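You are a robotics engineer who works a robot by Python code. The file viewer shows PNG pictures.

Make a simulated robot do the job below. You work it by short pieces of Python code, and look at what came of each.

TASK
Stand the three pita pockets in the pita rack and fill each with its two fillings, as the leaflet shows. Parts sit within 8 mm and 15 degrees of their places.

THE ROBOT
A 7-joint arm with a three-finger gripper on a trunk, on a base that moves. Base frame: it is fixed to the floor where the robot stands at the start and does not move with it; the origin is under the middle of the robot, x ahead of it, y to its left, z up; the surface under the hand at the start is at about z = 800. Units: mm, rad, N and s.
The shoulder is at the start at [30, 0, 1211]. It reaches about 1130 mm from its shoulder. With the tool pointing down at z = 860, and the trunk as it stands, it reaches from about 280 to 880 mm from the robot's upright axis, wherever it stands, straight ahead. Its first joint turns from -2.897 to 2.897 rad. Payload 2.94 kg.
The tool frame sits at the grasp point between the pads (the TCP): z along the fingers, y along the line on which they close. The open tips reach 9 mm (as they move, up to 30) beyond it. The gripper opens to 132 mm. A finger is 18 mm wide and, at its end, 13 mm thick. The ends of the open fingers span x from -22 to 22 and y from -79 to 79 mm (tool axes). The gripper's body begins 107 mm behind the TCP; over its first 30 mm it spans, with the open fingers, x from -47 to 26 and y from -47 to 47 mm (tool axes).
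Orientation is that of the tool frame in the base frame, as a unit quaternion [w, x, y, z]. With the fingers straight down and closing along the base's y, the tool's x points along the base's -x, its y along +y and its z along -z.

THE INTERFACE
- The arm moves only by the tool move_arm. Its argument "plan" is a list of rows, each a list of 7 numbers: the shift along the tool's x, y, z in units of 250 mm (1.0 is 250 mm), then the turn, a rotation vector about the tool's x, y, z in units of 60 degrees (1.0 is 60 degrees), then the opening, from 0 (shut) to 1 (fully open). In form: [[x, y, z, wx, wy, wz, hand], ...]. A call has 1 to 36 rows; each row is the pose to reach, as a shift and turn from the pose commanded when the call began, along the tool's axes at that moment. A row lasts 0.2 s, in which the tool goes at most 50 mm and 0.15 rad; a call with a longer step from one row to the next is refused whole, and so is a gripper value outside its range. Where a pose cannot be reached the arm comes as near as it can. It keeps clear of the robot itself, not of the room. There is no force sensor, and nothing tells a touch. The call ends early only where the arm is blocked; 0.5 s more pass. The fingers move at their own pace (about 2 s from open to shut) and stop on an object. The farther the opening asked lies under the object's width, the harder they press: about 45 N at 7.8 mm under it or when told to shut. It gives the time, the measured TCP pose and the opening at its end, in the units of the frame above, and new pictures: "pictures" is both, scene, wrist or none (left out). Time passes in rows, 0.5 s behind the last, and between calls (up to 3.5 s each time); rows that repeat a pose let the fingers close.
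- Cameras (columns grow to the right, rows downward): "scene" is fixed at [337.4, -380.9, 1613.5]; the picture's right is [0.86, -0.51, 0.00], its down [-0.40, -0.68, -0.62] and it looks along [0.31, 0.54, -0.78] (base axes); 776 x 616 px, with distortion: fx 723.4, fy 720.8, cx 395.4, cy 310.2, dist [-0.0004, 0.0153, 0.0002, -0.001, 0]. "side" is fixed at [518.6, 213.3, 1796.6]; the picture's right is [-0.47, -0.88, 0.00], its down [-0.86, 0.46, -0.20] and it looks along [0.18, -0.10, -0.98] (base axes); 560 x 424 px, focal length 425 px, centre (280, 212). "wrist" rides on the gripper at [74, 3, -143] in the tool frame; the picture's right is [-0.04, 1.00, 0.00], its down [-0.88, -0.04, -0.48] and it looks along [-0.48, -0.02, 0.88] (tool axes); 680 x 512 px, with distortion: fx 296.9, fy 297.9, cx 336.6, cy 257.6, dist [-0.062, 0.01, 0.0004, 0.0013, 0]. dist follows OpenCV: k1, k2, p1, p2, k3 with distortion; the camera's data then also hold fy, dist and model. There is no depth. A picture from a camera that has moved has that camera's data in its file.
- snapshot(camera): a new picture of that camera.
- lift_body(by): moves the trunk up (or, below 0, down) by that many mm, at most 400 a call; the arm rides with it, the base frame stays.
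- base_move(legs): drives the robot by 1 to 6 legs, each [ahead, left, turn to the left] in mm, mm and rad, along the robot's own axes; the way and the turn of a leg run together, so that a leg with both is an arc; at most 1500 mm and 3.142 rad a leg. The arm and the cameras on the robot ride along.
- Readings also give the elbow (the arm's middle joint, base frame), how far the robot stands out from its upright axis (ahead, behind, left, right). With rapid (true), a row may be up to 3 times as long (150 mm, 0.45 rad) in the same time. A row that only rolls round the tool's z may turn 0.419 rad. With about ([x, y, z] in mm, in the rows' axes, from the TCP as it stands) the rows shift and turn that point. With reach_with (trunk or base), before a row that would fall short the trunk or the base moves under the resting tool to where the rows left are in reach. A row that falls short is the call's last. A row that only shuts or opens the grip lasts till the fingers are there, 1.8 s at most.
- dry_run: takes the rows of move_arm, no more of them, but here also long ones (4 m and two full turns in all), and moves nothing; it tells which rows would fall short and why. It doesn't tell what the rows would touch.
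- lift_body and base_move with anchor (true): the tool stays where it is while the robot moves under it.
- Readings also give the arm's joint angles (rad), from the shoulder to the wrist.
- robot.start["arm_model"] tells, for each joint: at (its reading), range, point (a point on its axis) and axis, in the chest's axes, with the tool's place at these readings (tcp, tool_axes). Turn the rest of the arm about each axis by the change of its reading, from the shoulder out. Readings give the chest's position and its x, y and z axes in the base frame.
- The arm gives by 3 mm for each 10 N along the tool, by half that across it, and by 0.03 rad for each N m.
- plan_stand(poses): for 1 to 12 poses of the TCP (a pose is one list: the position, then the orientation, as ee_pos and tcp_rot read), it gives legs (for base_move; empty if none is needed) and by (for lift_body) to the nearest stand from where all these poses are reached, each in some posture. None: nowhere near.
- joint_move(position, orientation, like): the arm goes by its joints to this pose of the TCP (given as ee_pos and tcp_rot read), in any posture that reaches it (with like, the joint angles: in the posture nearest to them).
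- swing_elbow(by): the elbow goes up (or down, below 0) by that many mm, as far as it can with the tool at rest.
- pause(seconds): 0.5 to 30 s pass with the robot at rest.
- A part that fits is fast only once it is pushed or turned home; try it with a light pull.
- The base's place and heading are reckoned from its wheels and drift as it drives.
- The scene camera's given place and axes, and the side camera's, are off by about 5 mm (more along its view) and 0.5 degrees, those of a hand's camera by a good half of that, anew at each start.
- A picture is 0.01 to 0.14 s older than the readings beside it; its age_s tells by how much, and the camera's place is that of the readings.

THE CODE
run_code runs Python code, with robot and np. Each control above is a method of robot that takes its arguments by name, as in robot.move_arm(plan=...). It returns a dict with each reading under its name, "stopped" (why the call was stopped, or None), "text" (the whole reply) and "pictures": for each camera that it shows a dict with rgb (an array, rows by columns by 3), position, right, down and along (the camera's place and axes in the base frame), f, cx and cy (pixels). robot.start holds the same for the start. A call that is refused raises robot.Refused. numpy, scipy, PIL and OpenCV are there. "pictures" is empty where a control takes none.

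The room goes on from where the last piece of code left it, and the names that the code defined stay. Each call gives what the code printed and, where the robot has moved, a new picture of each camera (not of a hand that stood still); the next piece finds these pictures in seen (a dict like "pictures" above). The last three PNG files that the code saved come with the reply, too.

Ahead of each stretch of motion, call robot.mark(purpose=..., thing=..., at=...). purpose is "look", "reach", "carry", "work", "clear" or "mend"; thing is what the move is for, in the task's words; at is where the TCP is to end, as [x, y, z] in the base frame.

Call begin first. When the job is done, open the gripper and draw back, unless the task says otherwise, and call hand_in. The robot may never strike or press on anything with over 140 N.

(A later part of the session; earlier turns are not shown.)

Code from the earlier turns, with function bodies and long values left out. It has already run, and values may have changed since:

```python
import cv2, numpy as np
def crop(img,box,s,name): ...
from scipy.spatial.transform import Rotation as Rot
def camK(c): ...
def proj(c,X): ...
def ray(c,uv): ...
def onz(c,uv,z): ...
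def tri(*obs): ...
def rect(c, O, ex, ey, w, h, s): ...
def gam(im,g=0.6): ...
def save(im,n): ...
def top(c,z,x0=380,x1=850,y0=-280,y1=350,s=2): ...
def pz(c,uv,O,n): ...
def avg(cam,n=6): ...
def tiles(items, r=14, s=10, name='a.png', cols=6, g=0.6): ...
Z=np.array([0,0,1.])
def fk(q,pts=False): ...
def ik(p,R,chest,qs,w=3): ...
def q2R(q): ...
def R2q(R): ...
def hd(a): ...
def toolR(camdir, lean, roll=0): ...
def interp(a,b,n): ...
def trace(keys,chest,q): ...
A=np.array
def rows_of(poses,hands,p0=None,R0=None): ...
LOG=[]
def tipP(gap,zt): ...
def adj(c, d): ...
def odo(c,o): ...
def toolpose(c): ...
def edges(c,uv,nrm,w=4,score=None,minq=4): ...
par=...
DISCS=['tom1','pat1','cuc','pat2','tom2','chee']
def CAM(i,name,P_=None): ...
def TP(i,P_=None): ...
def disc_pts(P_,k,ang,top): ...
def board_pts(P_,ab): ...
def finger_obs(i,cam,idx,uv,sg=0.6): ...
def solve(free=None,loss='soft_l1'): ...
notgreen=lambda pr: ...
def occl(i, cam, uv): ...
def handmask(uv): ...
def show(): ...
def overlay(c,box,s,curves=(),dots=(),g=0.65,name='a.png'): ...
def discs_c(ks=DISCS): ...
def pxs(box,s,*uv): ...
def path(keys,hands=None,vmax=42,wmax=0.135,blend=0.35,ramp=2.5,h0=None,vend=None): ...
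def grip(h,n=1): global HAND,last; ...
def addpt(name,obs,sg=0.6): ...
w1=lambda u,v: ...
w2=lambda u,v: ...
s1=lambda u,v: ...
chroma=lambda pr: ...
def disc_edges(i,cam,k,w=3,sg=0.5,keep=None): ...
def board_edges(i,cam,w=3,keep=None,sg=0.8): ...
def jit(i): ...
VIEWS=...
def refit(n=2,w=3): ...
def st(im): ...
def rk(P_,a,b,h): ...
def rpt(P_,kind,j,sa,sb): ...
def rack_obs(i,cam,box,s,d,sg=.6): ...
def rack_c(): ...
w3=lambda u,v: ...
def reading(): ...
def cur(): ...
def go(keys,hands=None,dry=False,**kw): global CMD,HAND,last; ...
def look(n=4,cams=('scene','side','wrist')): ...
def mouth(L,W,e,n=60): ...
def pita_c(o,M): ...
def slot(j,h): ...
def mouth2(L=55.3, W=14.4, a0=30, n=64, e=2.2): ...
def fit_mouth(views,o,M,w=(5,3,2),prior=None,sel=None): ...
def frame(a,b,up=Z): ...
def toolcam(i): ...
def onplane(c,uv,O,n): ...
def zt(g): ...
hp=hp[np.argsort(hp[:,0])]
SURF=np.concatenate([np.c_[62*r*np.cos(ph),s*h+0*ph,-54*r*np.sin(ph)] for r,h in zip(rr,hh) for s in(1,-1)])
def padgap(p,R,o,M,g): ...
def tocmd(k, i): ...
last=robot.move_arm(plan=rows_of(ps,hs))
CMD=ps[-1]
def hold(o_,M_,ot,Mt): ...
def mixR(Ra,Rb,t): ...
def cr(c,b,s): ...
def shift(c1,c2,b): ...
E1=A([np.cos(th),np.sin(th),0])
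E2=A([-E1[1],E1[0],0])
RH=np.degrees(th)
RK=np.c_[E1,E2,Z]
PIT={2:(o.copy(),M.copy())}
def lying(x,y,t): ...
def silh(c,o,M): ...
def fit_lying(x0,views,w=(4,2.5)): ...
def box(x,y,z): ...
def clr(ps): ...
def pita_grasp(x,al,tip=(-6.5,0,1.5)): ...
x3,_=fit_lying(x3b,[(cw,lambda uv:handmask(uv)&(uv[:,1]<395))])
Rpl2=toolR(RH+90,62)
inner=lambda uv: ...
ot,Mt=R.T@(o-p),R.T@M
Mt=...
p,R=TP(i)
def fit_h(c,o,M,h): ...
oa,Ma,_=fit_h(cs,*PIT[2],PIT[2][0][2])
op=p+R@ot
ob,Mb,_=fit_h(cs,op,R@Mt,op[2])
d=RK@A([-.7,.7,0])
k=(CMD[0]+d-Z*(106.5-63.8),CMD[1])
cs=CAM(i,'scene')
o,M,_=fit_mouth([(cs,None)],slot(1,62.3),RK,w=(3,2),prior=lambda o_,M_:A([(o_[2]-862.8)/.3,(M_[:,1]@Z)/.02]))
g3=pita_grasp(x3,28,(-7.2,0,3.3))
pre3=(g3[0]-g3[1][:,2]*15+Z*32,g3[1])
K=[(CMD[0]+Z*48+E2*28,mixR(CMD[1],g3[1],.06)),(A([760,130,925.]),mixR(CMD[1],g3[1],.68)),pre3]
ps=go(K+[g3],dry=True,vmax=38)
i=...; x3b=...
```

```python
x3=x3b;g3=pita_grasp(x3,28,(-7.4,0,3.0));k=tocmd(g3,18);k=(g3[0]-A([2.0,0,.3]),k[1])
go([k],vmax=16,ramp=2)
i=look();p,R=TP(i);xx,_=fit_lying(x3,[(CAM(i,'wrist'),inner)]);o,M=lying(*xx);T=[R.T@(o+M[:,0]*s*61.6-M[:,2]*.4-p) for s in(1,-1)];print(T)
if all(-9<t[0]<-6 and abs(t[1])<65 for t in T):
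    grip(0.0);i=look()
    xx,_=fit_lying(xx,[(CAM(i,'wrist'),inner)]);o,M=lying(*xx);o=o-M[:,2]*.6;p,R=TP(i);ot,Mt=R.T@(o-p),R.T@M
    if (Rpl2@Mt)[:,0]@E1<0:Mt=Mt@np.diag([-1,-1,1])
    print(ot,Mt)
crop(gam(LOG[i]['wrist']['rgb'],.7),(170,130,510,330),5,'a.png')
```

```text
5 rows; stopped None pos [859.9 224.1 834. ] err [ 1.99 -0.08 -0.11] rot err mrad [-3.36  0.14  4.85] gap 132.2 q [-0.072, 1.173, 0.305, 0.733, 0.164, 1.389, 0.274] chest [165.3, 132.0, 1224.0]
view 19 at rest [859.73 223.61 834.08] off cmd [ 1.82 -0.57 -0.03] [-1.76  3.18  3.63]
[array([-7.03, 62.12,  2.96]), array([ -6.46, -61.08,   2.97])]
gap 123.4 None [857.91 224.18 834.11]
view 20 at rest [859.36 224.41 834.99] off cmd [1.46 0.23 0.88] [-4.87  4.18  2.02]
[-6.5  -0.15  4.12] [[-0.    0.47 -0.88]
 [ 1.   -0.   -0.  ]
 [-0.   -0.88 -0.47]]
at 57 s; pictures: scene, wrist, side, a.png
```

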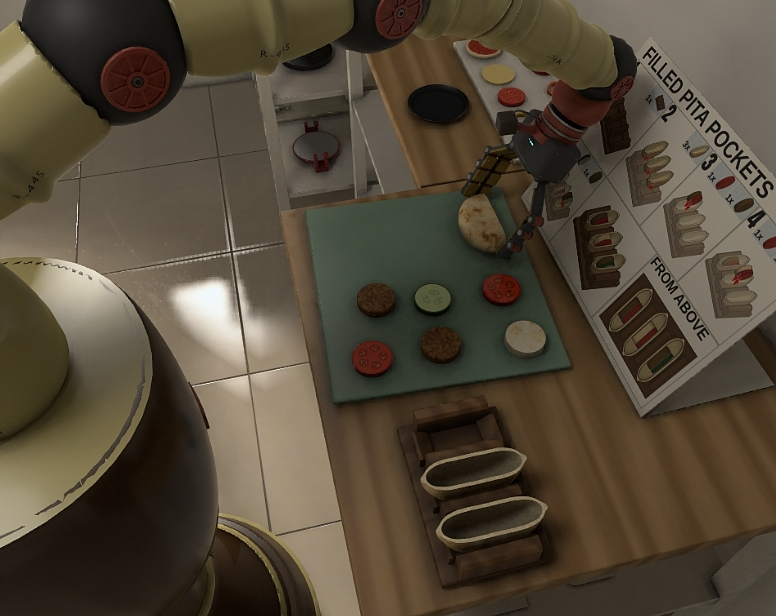

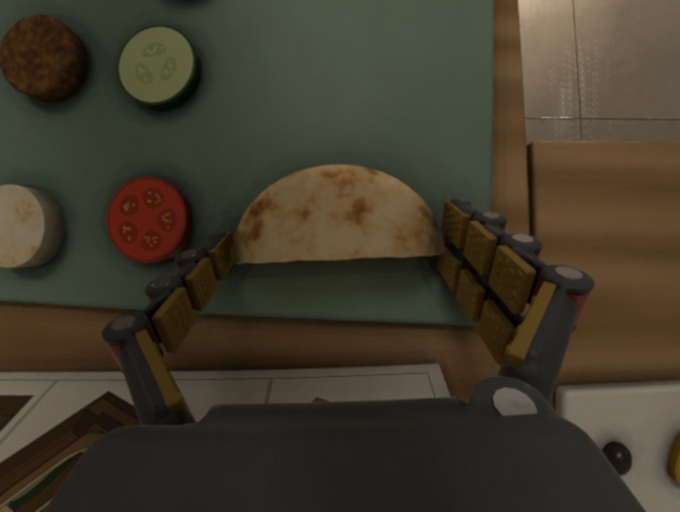

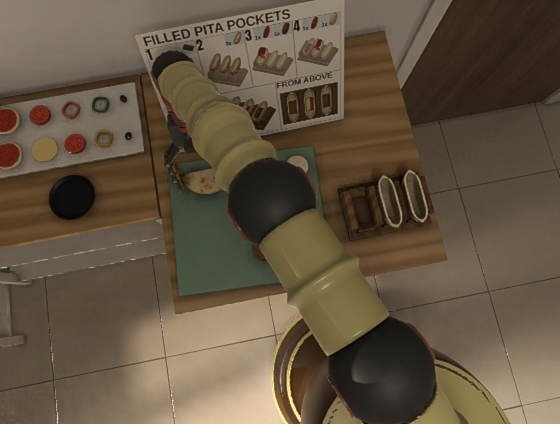

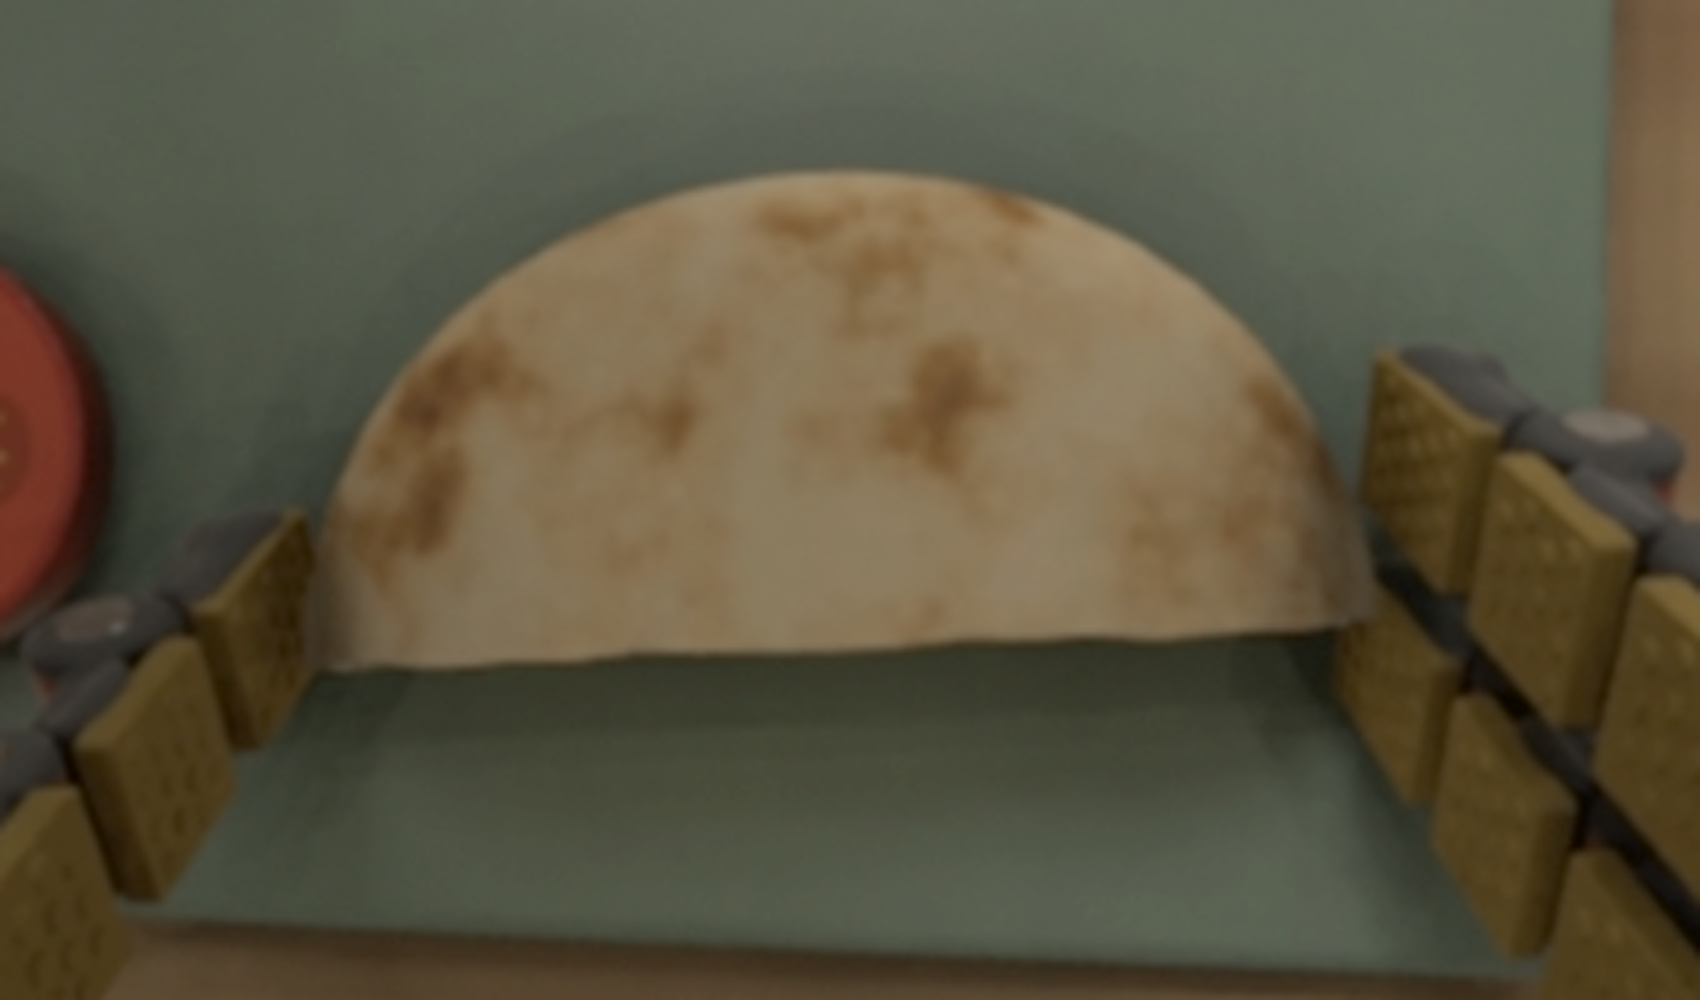

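```python
ot=A([-6.6,-.1,4.4]);OFF=A([1.2,0.2,0.2])
def nom(k,rot=(0,3.5,2.5)): return (k[0]-OFF,Rot.from_rotvec(-A(rot)/1000).as_matrix()@k[1])
ab=nom(hold(slot(0,110),RK,ot,Mt),(-1,3.5,4))
K=[(CMD[0]+A([-10,-2,48]),mixR(CMD[1],ab[1],.04)),(A([690,60,925.]),mixR(CMD[1],ab[1],.72)),(ab[0]+E2*12+Z*10,mixR(CMD[1],ab[1],.99)),ab]
ps=go(K,dry=True,vmax=32,wmax=.12);print(clr(ps),clr([hold(slot(0,64),RK,ot,Mt)]))
print([(int((p_+(ot+SURF@Mt.T)@R_.T)[:,2].min()-800.5),int((p_-slot(0,0))@E2)) for p_,R_ in ps])
robot.mark(purpose='carry',thing='pita pocket',at=(ab[0]-Z*46).tolist())
go(K,vmax=32,wmax=.12)
i=look();p,R=TP(i);cs=CAM(i,'scene')
op=p+R@ot;ob,Mb,_=fit_h(cs,op,R@Mt,op[2]);print('held',RK.T@(op-slot(0,0)),RK.T@(ob-slot(0,0)),RK.T@Mb)
overlay(cs,(385,345,585,600),4,pita_c(p+R@ot,R@Mt),name='b.png',g=.5);
```

```text
22 rows every row is in reach
(np.float64(42.89542053377666), np.float64(83.5440267008745)) (np.float64(205.45109522097195), np.float64(37.36585731537252))
[(13, 336), (31, 334), (49, 329), (55, 313), (56, 297), (57, 281), (59, 265), (60, 249), (61, 233), (62, 217), (64, 201), (66, 184), (68, 164), (70, 144), (71, 126), (71, 109), (70, 93), (69, 70), (67, 48), (65, 24), (59, 11), (55, 6)]
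22 rows; stopped None pos [616.1 -50.4 907.6] err [ 1.96 -1.29  1.05] rot err mrad [0.6  1.07 0.14] gap 123.4 q [-0.089, 0.45, 0.981, 1.391, -1.059, 1.215, 2.829] chest [163.2, 132.1, 1225.7]
view 21 at rest [616.73 -50.05 907.62] off cmd [ 2.59 -0.94  1.07] [-0.41  2.34  0.88]
held [  1.63  -0.71 110.86] [  0.31  -0.61 110.86] [[ 1.   -0.    0.01]
 [ 0.    1.    0.01]
 [-0.01 -0.01  1.  ]]
at 62 s; pictures: scene, wrist, side, b.png
```

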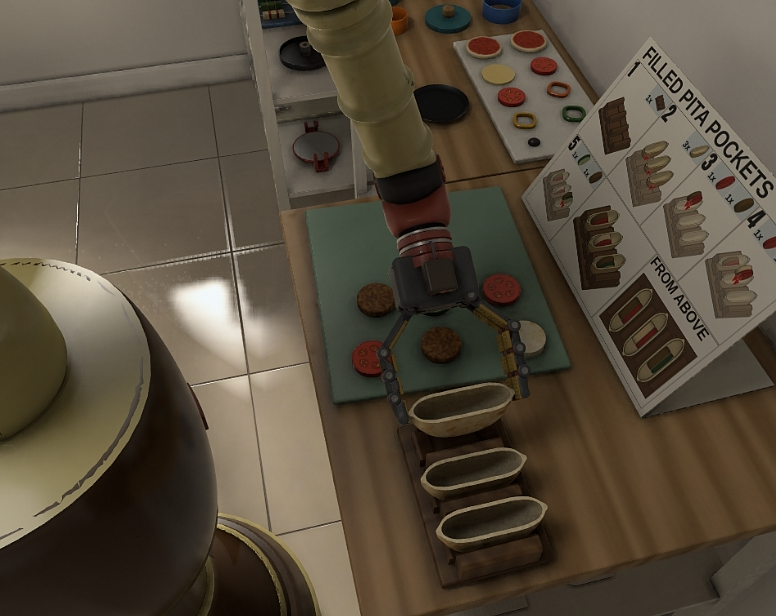

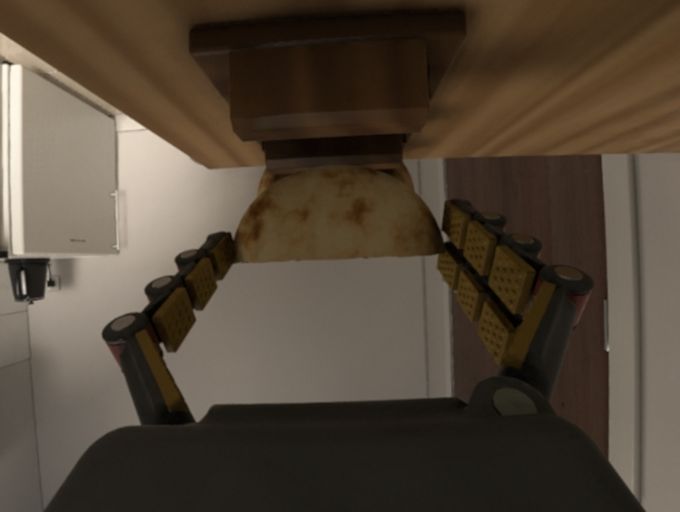

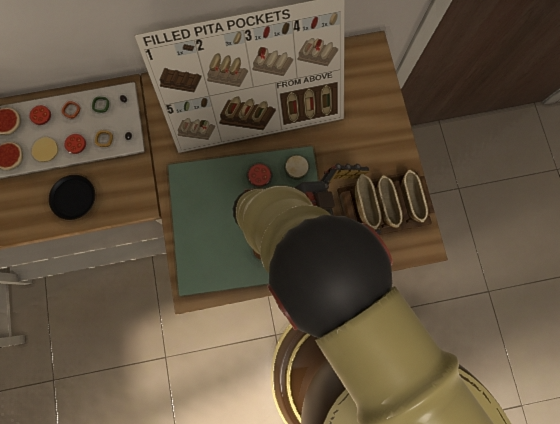

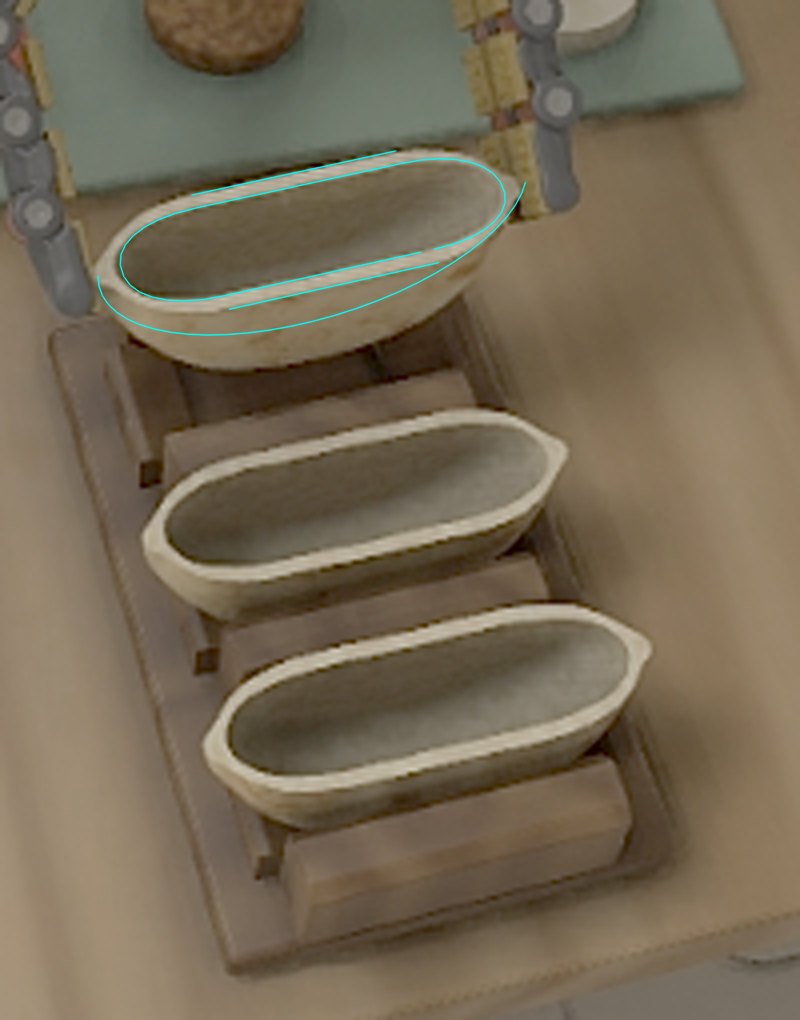

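```python
d=RK@A([-.5,1.1,0])
k=(CMD[0]+d-Z*(110.3-63.6),CMD[1])
go([(CMD[0]+d-Z*16,CMD[1]),k],vmax=13,ramp=2)
robot.mark(purpose='clear',thing='pita pocket',at=(k[0]+Z*45+E2*20).tolist())
grip(1.0)
i=look();cs=CAM(i,'scene')
for j in range(3):
    o,M,_=fit_mouth([(cs,None)],slot(j,62.3),RK,w=(3,2),prior=lambda o_,M_:A([(o_[2]-862.8)/.3,(M_[:,1]@Z)/.02]));print(j,RK.T@(o-slot(j,0)),np.degrees(Rot.from_matrix(RK.T@M).as_rotvec()));PIT[j]=(o,M)
overlay(cs,(385,345,585,600),5,[],name='b.png',g=.5);
crop(gam(LOG[10]['wrist']['rgb'],.45),(280,80,390,310),6,'a.png')
crop(gam(LOG[7]['wrist']['rgb'],.45),(210,140,380,335),7,'c.png')
```

```text
6 rows; stopped None pos [614.9 -48.2 861.5] err [ 0.93 -0.29  1.65] rot err mrad [-0.42  2.44 -0.47] gap 123.4 q [-0.093, 0.555, 1.0, 1.314, -1.073, 1.194, 2.871] chest [163.2, 132.1, 1225.7]
gap 132.0 None [613.97 -47.91 859.85]
view 22 at rest [617.29 -47.7  861.47] off cmd [3.32 0.21 1.62] [-1.89  2.83  1.91]
0 [ 0.08  2.35 62.29] [-0.48  0.54 -0.38]
1 [-0.25  1.28 62.29] [-0.63  1.56 -0.01]
2 [ 0.13  0.56 62.29] [-0.6   0.09 -0.65]
at 64 s; pictures: scene, wrist, side, b.png, a.png, c.png
```

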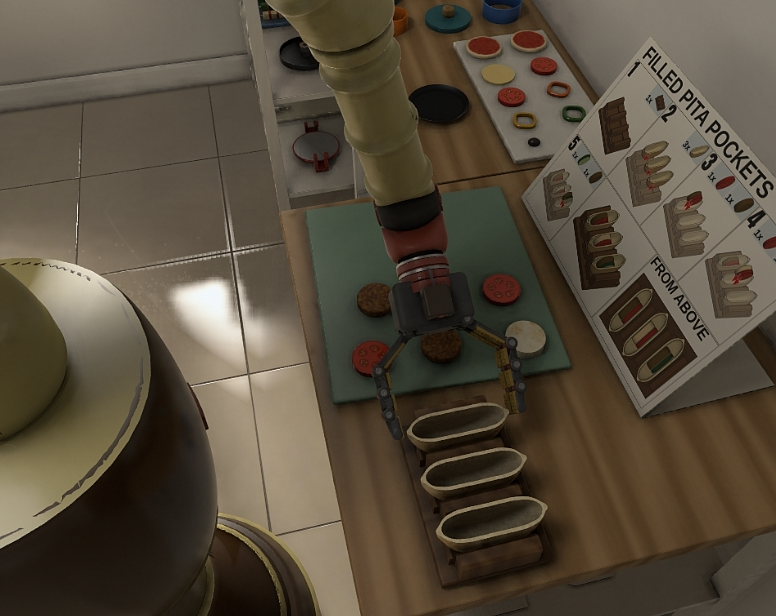

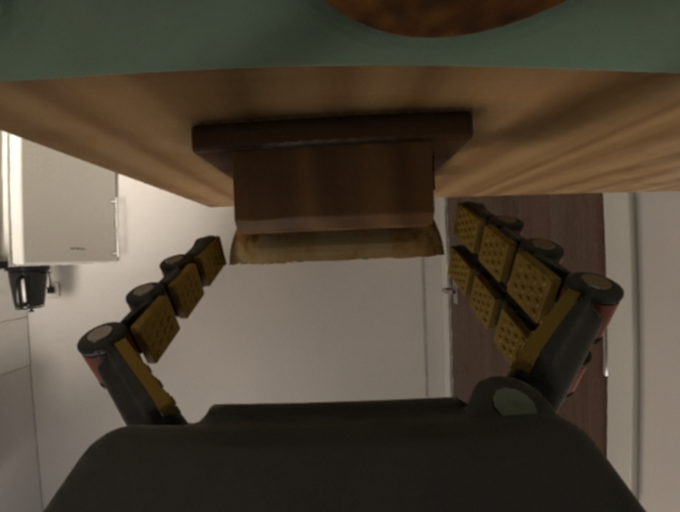

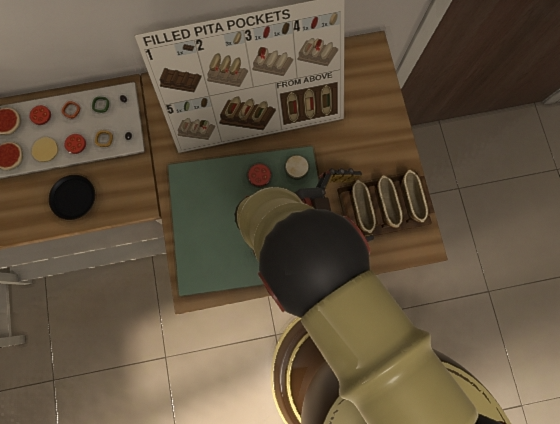

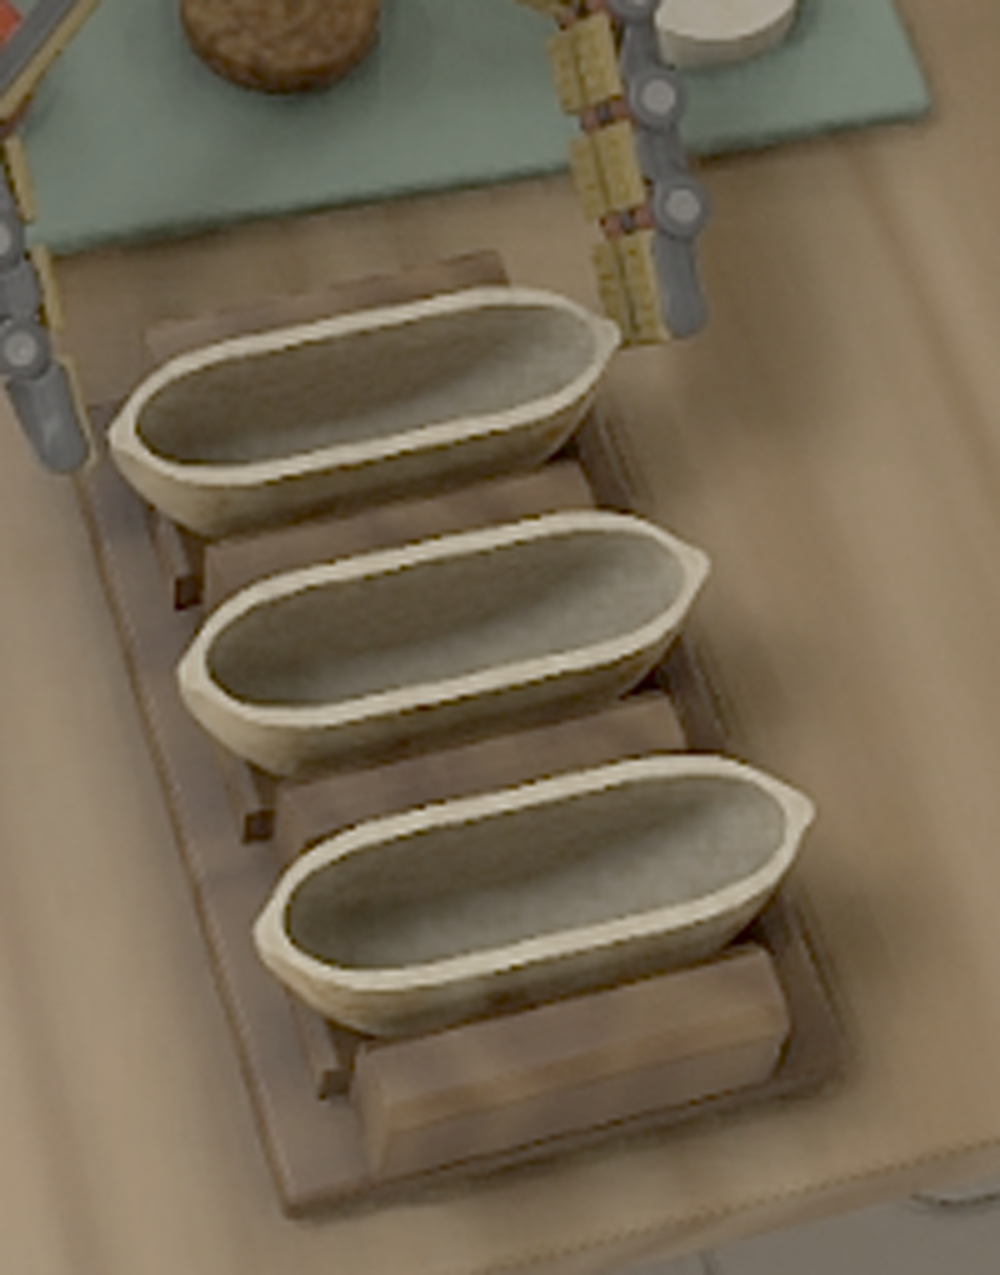

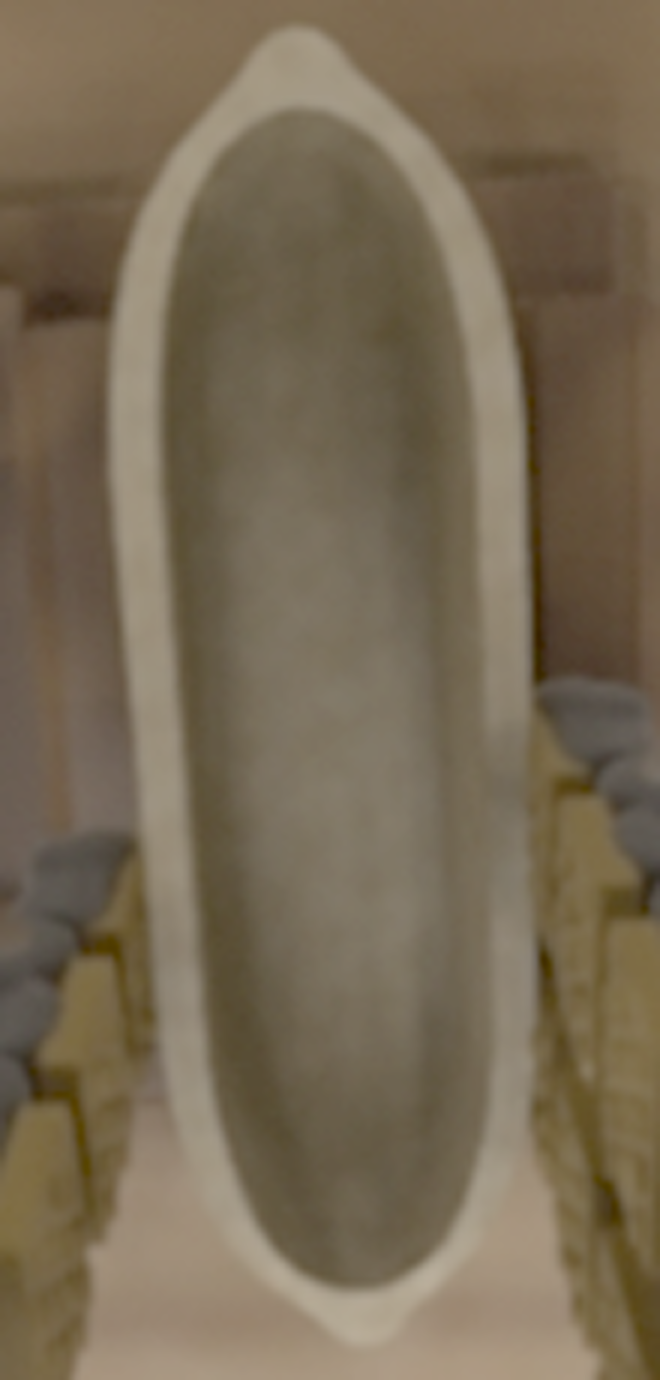

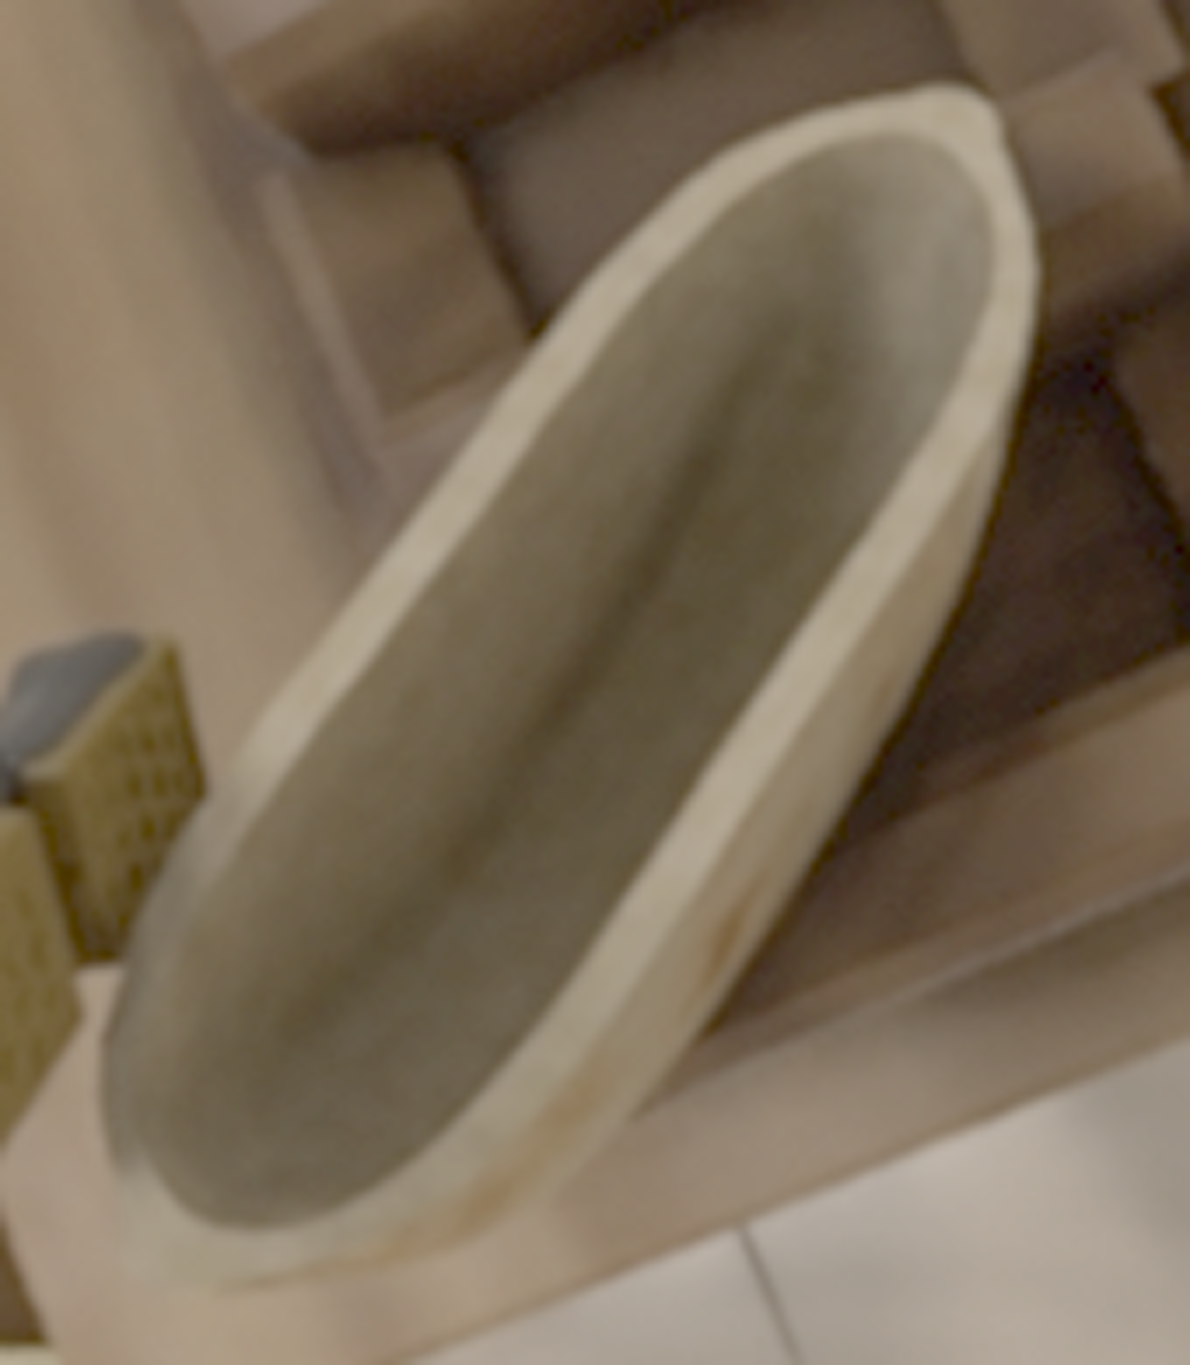

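```python
def boxc(x,y,z):
    B=box(x,y,z);return [B[[0,1,3,2,0]],B[[4,5,7,6,4]]]+[B[[k,k+4]] for k in range(4)]
ims=[]
for i,b in((13,(415,90,535,200)),(2,(185,80,320,200)),(10,(385,385,520,520)),(16,(390,260,510,375))):
    p,R=TP(i);C=boxc((-26,26),(-47,47),(-107,-163))+boxc((-47,-26),(-14,14),(-124,-165))
    im=overlay(CAM(i,'scene'),b,6,[p+c@R.T for c in C],name=None);o_=np.zeros((810,810,3),np.uint8);o_[:im.shape[0],:im.shape[1]]=im;ims.append(o_)
save(np.vstack([np.hstack(ims[:2]),np.hstack(ims[2:])]),'a.png')
```

```text
at 64 s; pictures: a.png
```

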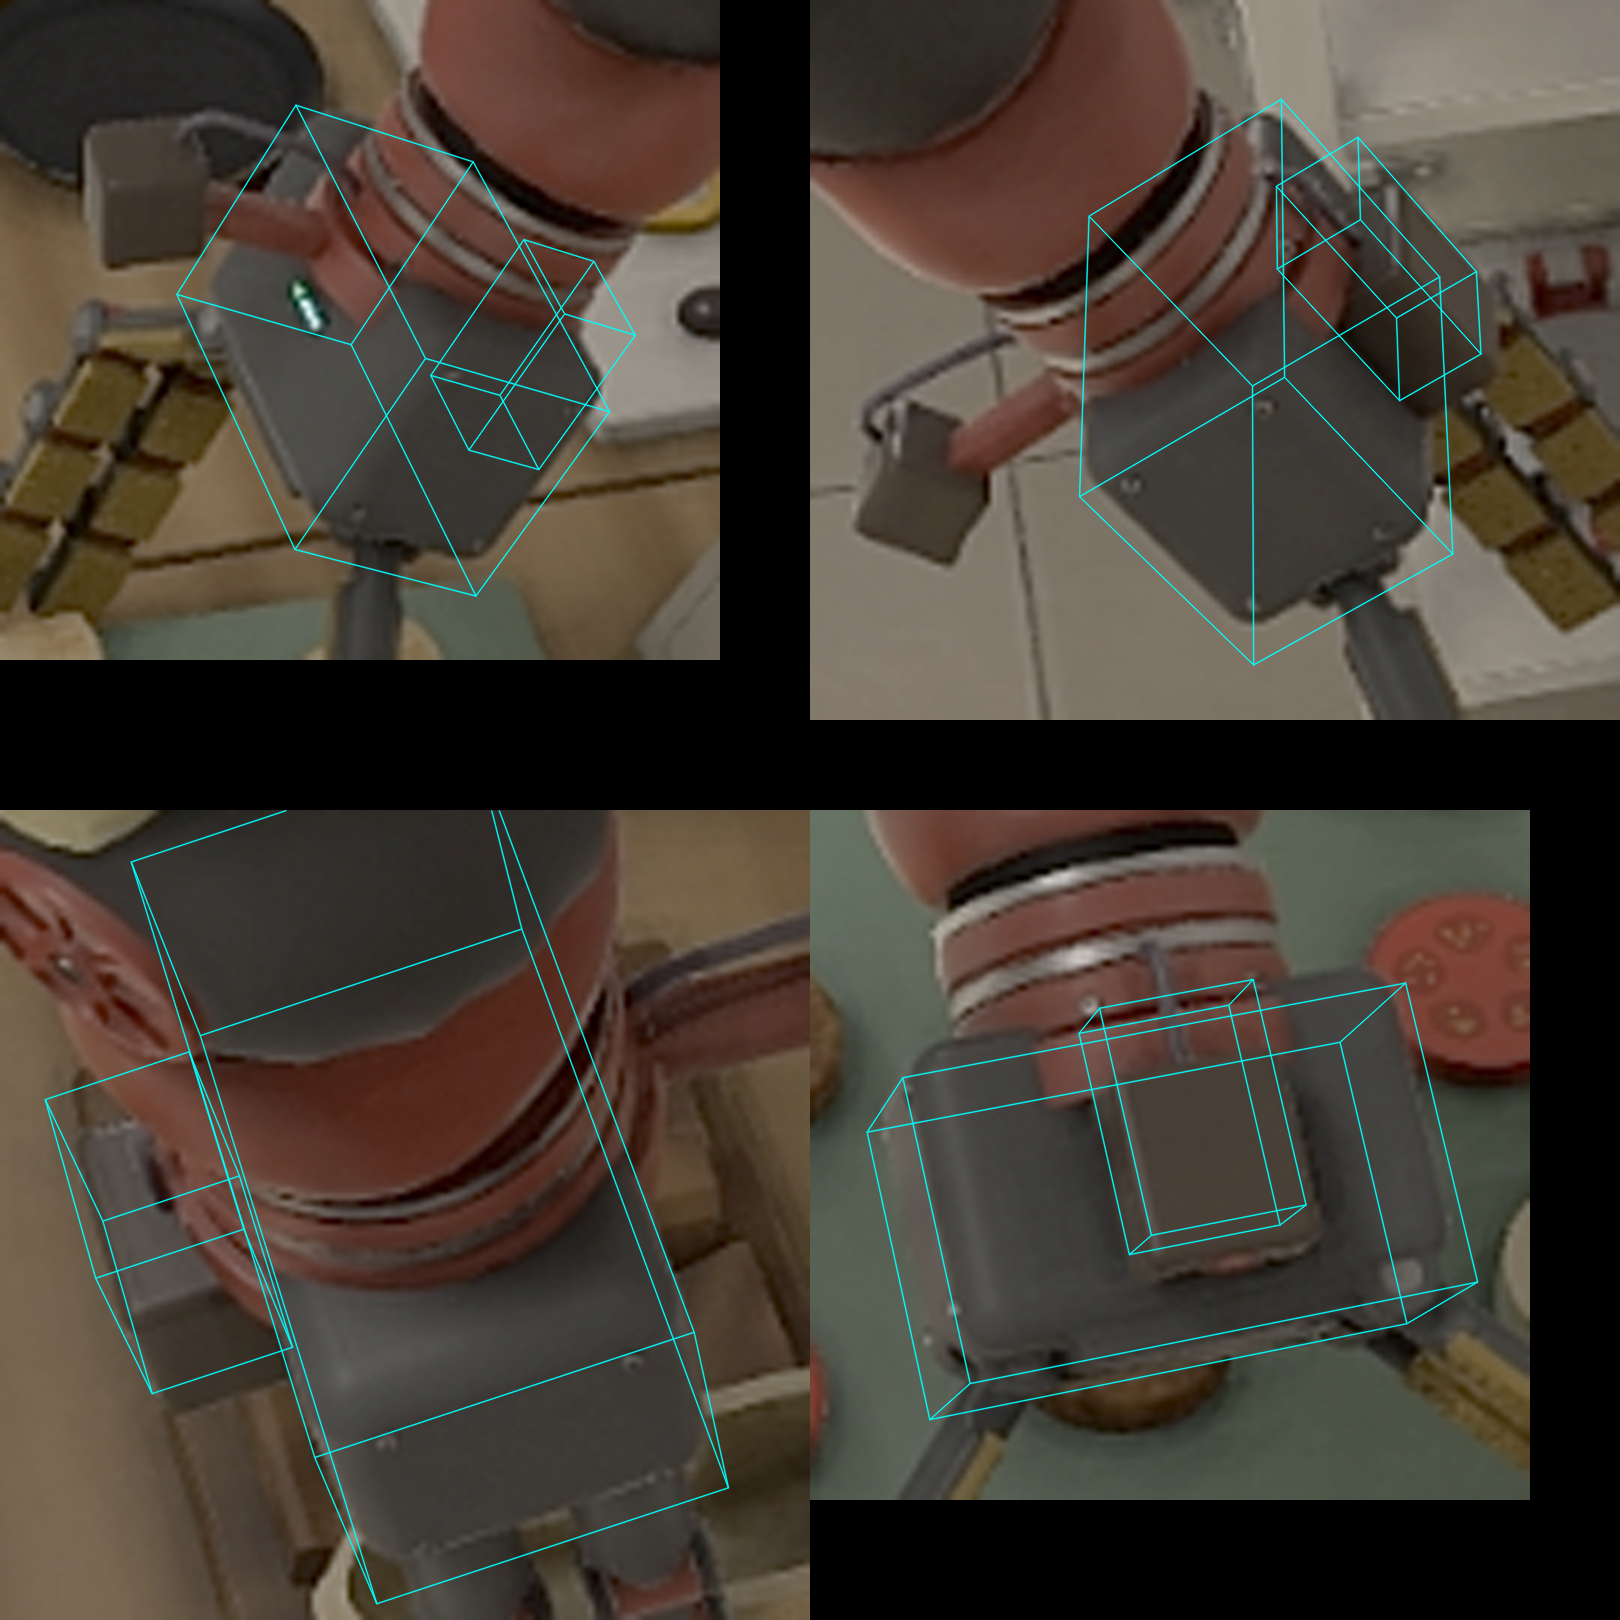

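```python
def cloud(x,y,z,st=2.5):
    g=[np.linspace(min(a),max(a),max(2,int(abs(a[1]-a[0])/st)+1)) for a in(x,y,z)];G=np.stack(np.meshgrid(*g,indexing='ij'),-1)
    m=np.zeros(G.shape[:3],bool);m[0]=m[-1]=m[:,0]=m[:,-1]=m[:,:,0]=m[:,:,-1]=True;return G[m]
def handcloud(g):
    t=zt(g)-.4;h=g/2;C=[cloud((-26,26),(-47,47),(-107,-163),4),cloud((-47,-26),(-16,16),(-117,-157),4),cloud((-40,40),(-40,40),(-225,-315),8),cloud((-35,35),(-35,35),(-163,-225),8)]
    for xs,s in(((4,22),1),((-22,-4),1),((-9,9),-1)):
        C.append(cloud(xs,(s*h,s*(h+13)),(t,t-17),1.5));C.append(cloud((xs[0]-1,xs[1]+1),(s*h,s*(h+19)),(t-17,t-85)));C.append(cloud((xs[0]-1,xs[1]+1),(s*20,s*(h+17)),(t-85,-107),4))
    return np.concatenate(C)
def height(X,filled=()):   # rack frame about the middle slot
    a,b=X[:,0],X[:,1];H=np.zeros(len(X))
    H[(abs(a)<65)&(abs(b)<100)]=12
    for j in range(4):H[(abs(a)<45.5)&(abs(b-(1.5-j)*60)<11)]=49.5
    for j in range(3):
        bb=abs(b-(1-j)*60);wo=np.interp(abs(a),np.r_[hp[:,0],62],np.r_[hp[:,1],0])
        m=(abs(a)<62)&(bb<wo+.8);H[m]=63
        H[(abs(a)<36)&(bb<12.5)]=50
        if j in filled:
            m=(abs(a)<27)&(bb<14);H[m]=np.maximum(H[m],45+np.sqrt(27**2-a[m]**2))
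    H[b>125]=25
    return H
def disc_in_hand(al,t,cx,m=1.5,g=54):
    s,c=np.sin(np.radians(al)),np.cos(np.radians(al));n=A([-s,0,-c])
    d0=n@A([22,0,zt(g)-.4])-m    # board plane
    cz=(d0+t/2-n[0]*cx)/n[2];return A([cx,0,cz]),n
def placeR(al,ga,side,tilt=0):  # side -1: hand on the right, +1: hand on the left
    R=toolR(RH-90*side,-(90-al));R=Rot.from_rotvec(E2*side*np.radians(ga)).as_matrix()@R
    return Rot.from_rotvec(E1*side*np.radians(tilt)).as_matrix()@R
print(placeR(10,10,-1)[2],placeR(10,10,1)[2],placeR(0,0,-1,5)[2],placeR(0,0,1,5)[2])
HC=np.r_[handcloud(54),handcloud(62)]
def lowest(j,b,al,ga,cx,t,side,tilt=0,filled=()):
    c,n=disc_in_hand(al,t,cx);R=RK.T@placeR(al,ga,side,tilt);X=(HC-c)@R.T+[0,(1-j)*60+b,0];need=height(X,filled)-X[:,2];k=need.argmax()
    return round(62.3-(need[k]-27),1),HC[k].round()
for j,side,fl in((0,-1,()),(0,1,()),(1,-1,(0,))):
    print('slot',j,'side',side)
    for t,b,als in((15,6,(6,12,16)),(9,-8,(0,5,8))):
        for al in als:
            print('  t',t,'al',al,[lowest(j,b,al,ga,-7,t,side,0,fl)[0] for ga in(0,6,10,14)],lowest(j,b,al,10,-7,t,side,0,fl)[1],'tilt3',lowest(j,b,al,10,-7,t,side,3,fl)[0])
```

```text
[ 0.97  0.17 -0.17] [ 0.97  0.17 -0.17] [ 1.    0.   -0.09] [ 1.    0.   -0.09]
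slot 0 side -1
  t 15 al 6 [np.float64(5.6), np.float64(4.0), np.float64(3.1), np.float64(2.3)] [ -43.  -16. -117.] tilt3 16.3
  t 15 al 12 [np.float64(11.6), np.float64(15.4), np.float64(16.8), np.float64(13.9)] [ -9. -44.  28.] tilt3 16.9
  t 15 al 16 [np.float64(12.5), np.float64(16.2), np.float64(17.5), np.float64(14.5)] [ -9. -44.  28.] tilt3 17.6
  t 9 al 0 [np.float64(-0.2), np.float64(-1.7), np.float64(-2.4), np.float64(-2.9)] [ -47.  -16. -125.] tilt3 5.1
  t 9 al 5 [np.float64(11.3), np.float64(11.1), np.float64(10.2), np.float64(9.5)] [ -47.  -16. -117.] tilt3 16.7
  t 9 al 8 [np.float64(11.6), np.float64(14.7), np.float64(16.7), np.float64(13.9)] [-22.  27.  27.] tilt3 17.0
slot 0 side 1
  t 15 al 6 [np.float64(11.1), np.float64(14.8), np.float64(16.4), np.float64(13.5)] [ -9. -44.  28.] tilt3 16.3
  t 15 al 12 [np.float64(11.6), np.float64(15.4), np.float64(16.8), np.float64(13.9)] [ -9. -44.  28.] tilt3 16.9
  t 15 al 16 [np.float64(12.5), np.float64(15.8), np.float64(17.5), np.float64(14.5)] [ -9. -44.  28.] tilt3 17.6
  t 9 al 0 [np.float64(10.3), np.float64(13.2), np.float64(14.7), np.float64(11.3)] [-10. -50.   3.] tilt3 15.4
  t 9 al 5 [np.float64(11.3), np.float64(15.1), np.float64(16.1), np.float64(12.7)] [-10. -50.  11.] tilt3 16.7
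  t 9 al 8 [np.float64(11.6), np.float64(15.3), np.float64(16.9), np.float64(13.8)] [ -9. -44.  28.] tilt3 17.0
slot 1 side -1
  t 15 al 6 [np.float64(11.1), np.float64(14.8), np.float64(16.2), np.float64(12.8)] [-10. -50.  11.] tilt3 16.3
  t 15 al 12 [np.float64(11.6), np.float64(15.4), np.float64(16.8), np.float64(13.9)] [ -9. -44.  28.] tilt3 16.9
  t 15 al 16 [np.float64(12.5), np.float64(16.2), np.float64(17.5), np.float64(14.5)] [ -9. -44.  28.] tilt3 17.6
  t 9 al 0 [np.float64(10.3), np.float64(13.2), np.float64(14.7), np.float64(11.3)] [-10. -50. -40.] tilt3 16.5
  t 9 al 5 [np.float64(11.3), np.float64(14.6), np.float64(16.6), np.float64(13.7)] [-22.  27.  24.] tilt3 16.7
  t 9 al 8 [np.float64(11.6), np.float64(14.7), np.float64(16.7), np.float64(13.9)] [-22.  27.  27.] tilt3 17.0
at 64 s; pictures: none, as the robot has not moved
```

```python
jit(18);VIEWS.append((18,'wrist',['cuc','pat2','chee','tom2'],lambda uv:handmask(uv)|((uv[:,0]<150)&(uv[:,1]<290))))
refit(1);print(par['zb'],par['zt'],par['wrist'][:3],{k:par[k] for k in DISCS})
TH={'pat1':15,'pat2':15,'chee':15,'tom1':9,'tom2':9,'cuc':9}
def disc_grasp(k,al,cx=-6.5,m=1.2,head=None):
    c,n=disc_in_hand(al,TH[k],cx,m);R=toolR(RH+90 if head is None else head,al)
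    return A([par[k][0],par[k][1],par['zb'][0]+TH[k]/2])-R@c,R
def minclear(ps,hs):
    out=[]
    for (p,R),h in zip(ps,hs):
        X=(p+handcloud(h*132)@R.T-slot(1,0))@RK;out.append(int((X[:,2]-height(X,FILLED)).min()))
    return out
FILLED=[]
gd=disc_grasp('pat2',13);pre=nom((gd[0]+Z*32,gd[1]))
K=[(CMD[0]+Z*42+E2*30,mixR(CMD[1],gd[1],.2)),(pre[0]+Z*14-E2*30,mixR(CMD[1],gd[1],.9)),pre];Hs=[1,.56,68/132]
print(minclear(*path(K,Hs,vmax=24)));go(K,Hs,dry=True,vmax=24)
robot.mark(purpose='reach',thing='patty',at=gd[0].tolist())
go(K,Hs,vmax=24)
i=look()
p,R=TP(i)
overlay(CAM(i,'wrist'),(220,130,460,330),6,discs_c(['pat2'])+[p+tipP(last['finger_gap'],zt(last['finger_gap'])-.9)[[0,1,2,3,5,4,0]]@R.T],name='a.png');
```

```text
0.6521113591619007
[808.87] [8.15] [ 0.18  0.36 -1.84] {'tom1': array([586.67, 105.15,  26.1 ,   8.71]), 'pat1': array([639.64, 187.51,  25.59,  14.57]), 'cuc': array([709.5 , 150.  ,  25.27,   9.09]), 'pat2': array([675.81,  76.24,  25.24,  14.93]), 'tom2': array([803.15, 115.52,  26.31,   8.98]), 'chee': array([777.85,  26.65,  26.92,  14.89])}
[27, 38, 54, 60, 45, 39, 35, 30, 24, 19, 17]
11 rows every row is in reach
11 rows; stopped None pos [680.2  87.2 875.7] err [ 2.01 -1.05  1.3 ] rot err mrad [-4.02  1.54  2.36] gap 68.8 q [-0.03, 0.279, 0.878, 1.524, -0.419, 0.564, 2.253] chest [162.7, 132.1, 1225.7]
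view 23 at rest [678.84  88.25 875.58] off cmd [0.64 0.   1.18] [-3.5   0.11  1.8 ]
at 67 s; pictures: scene, wrist, side, a.png
```

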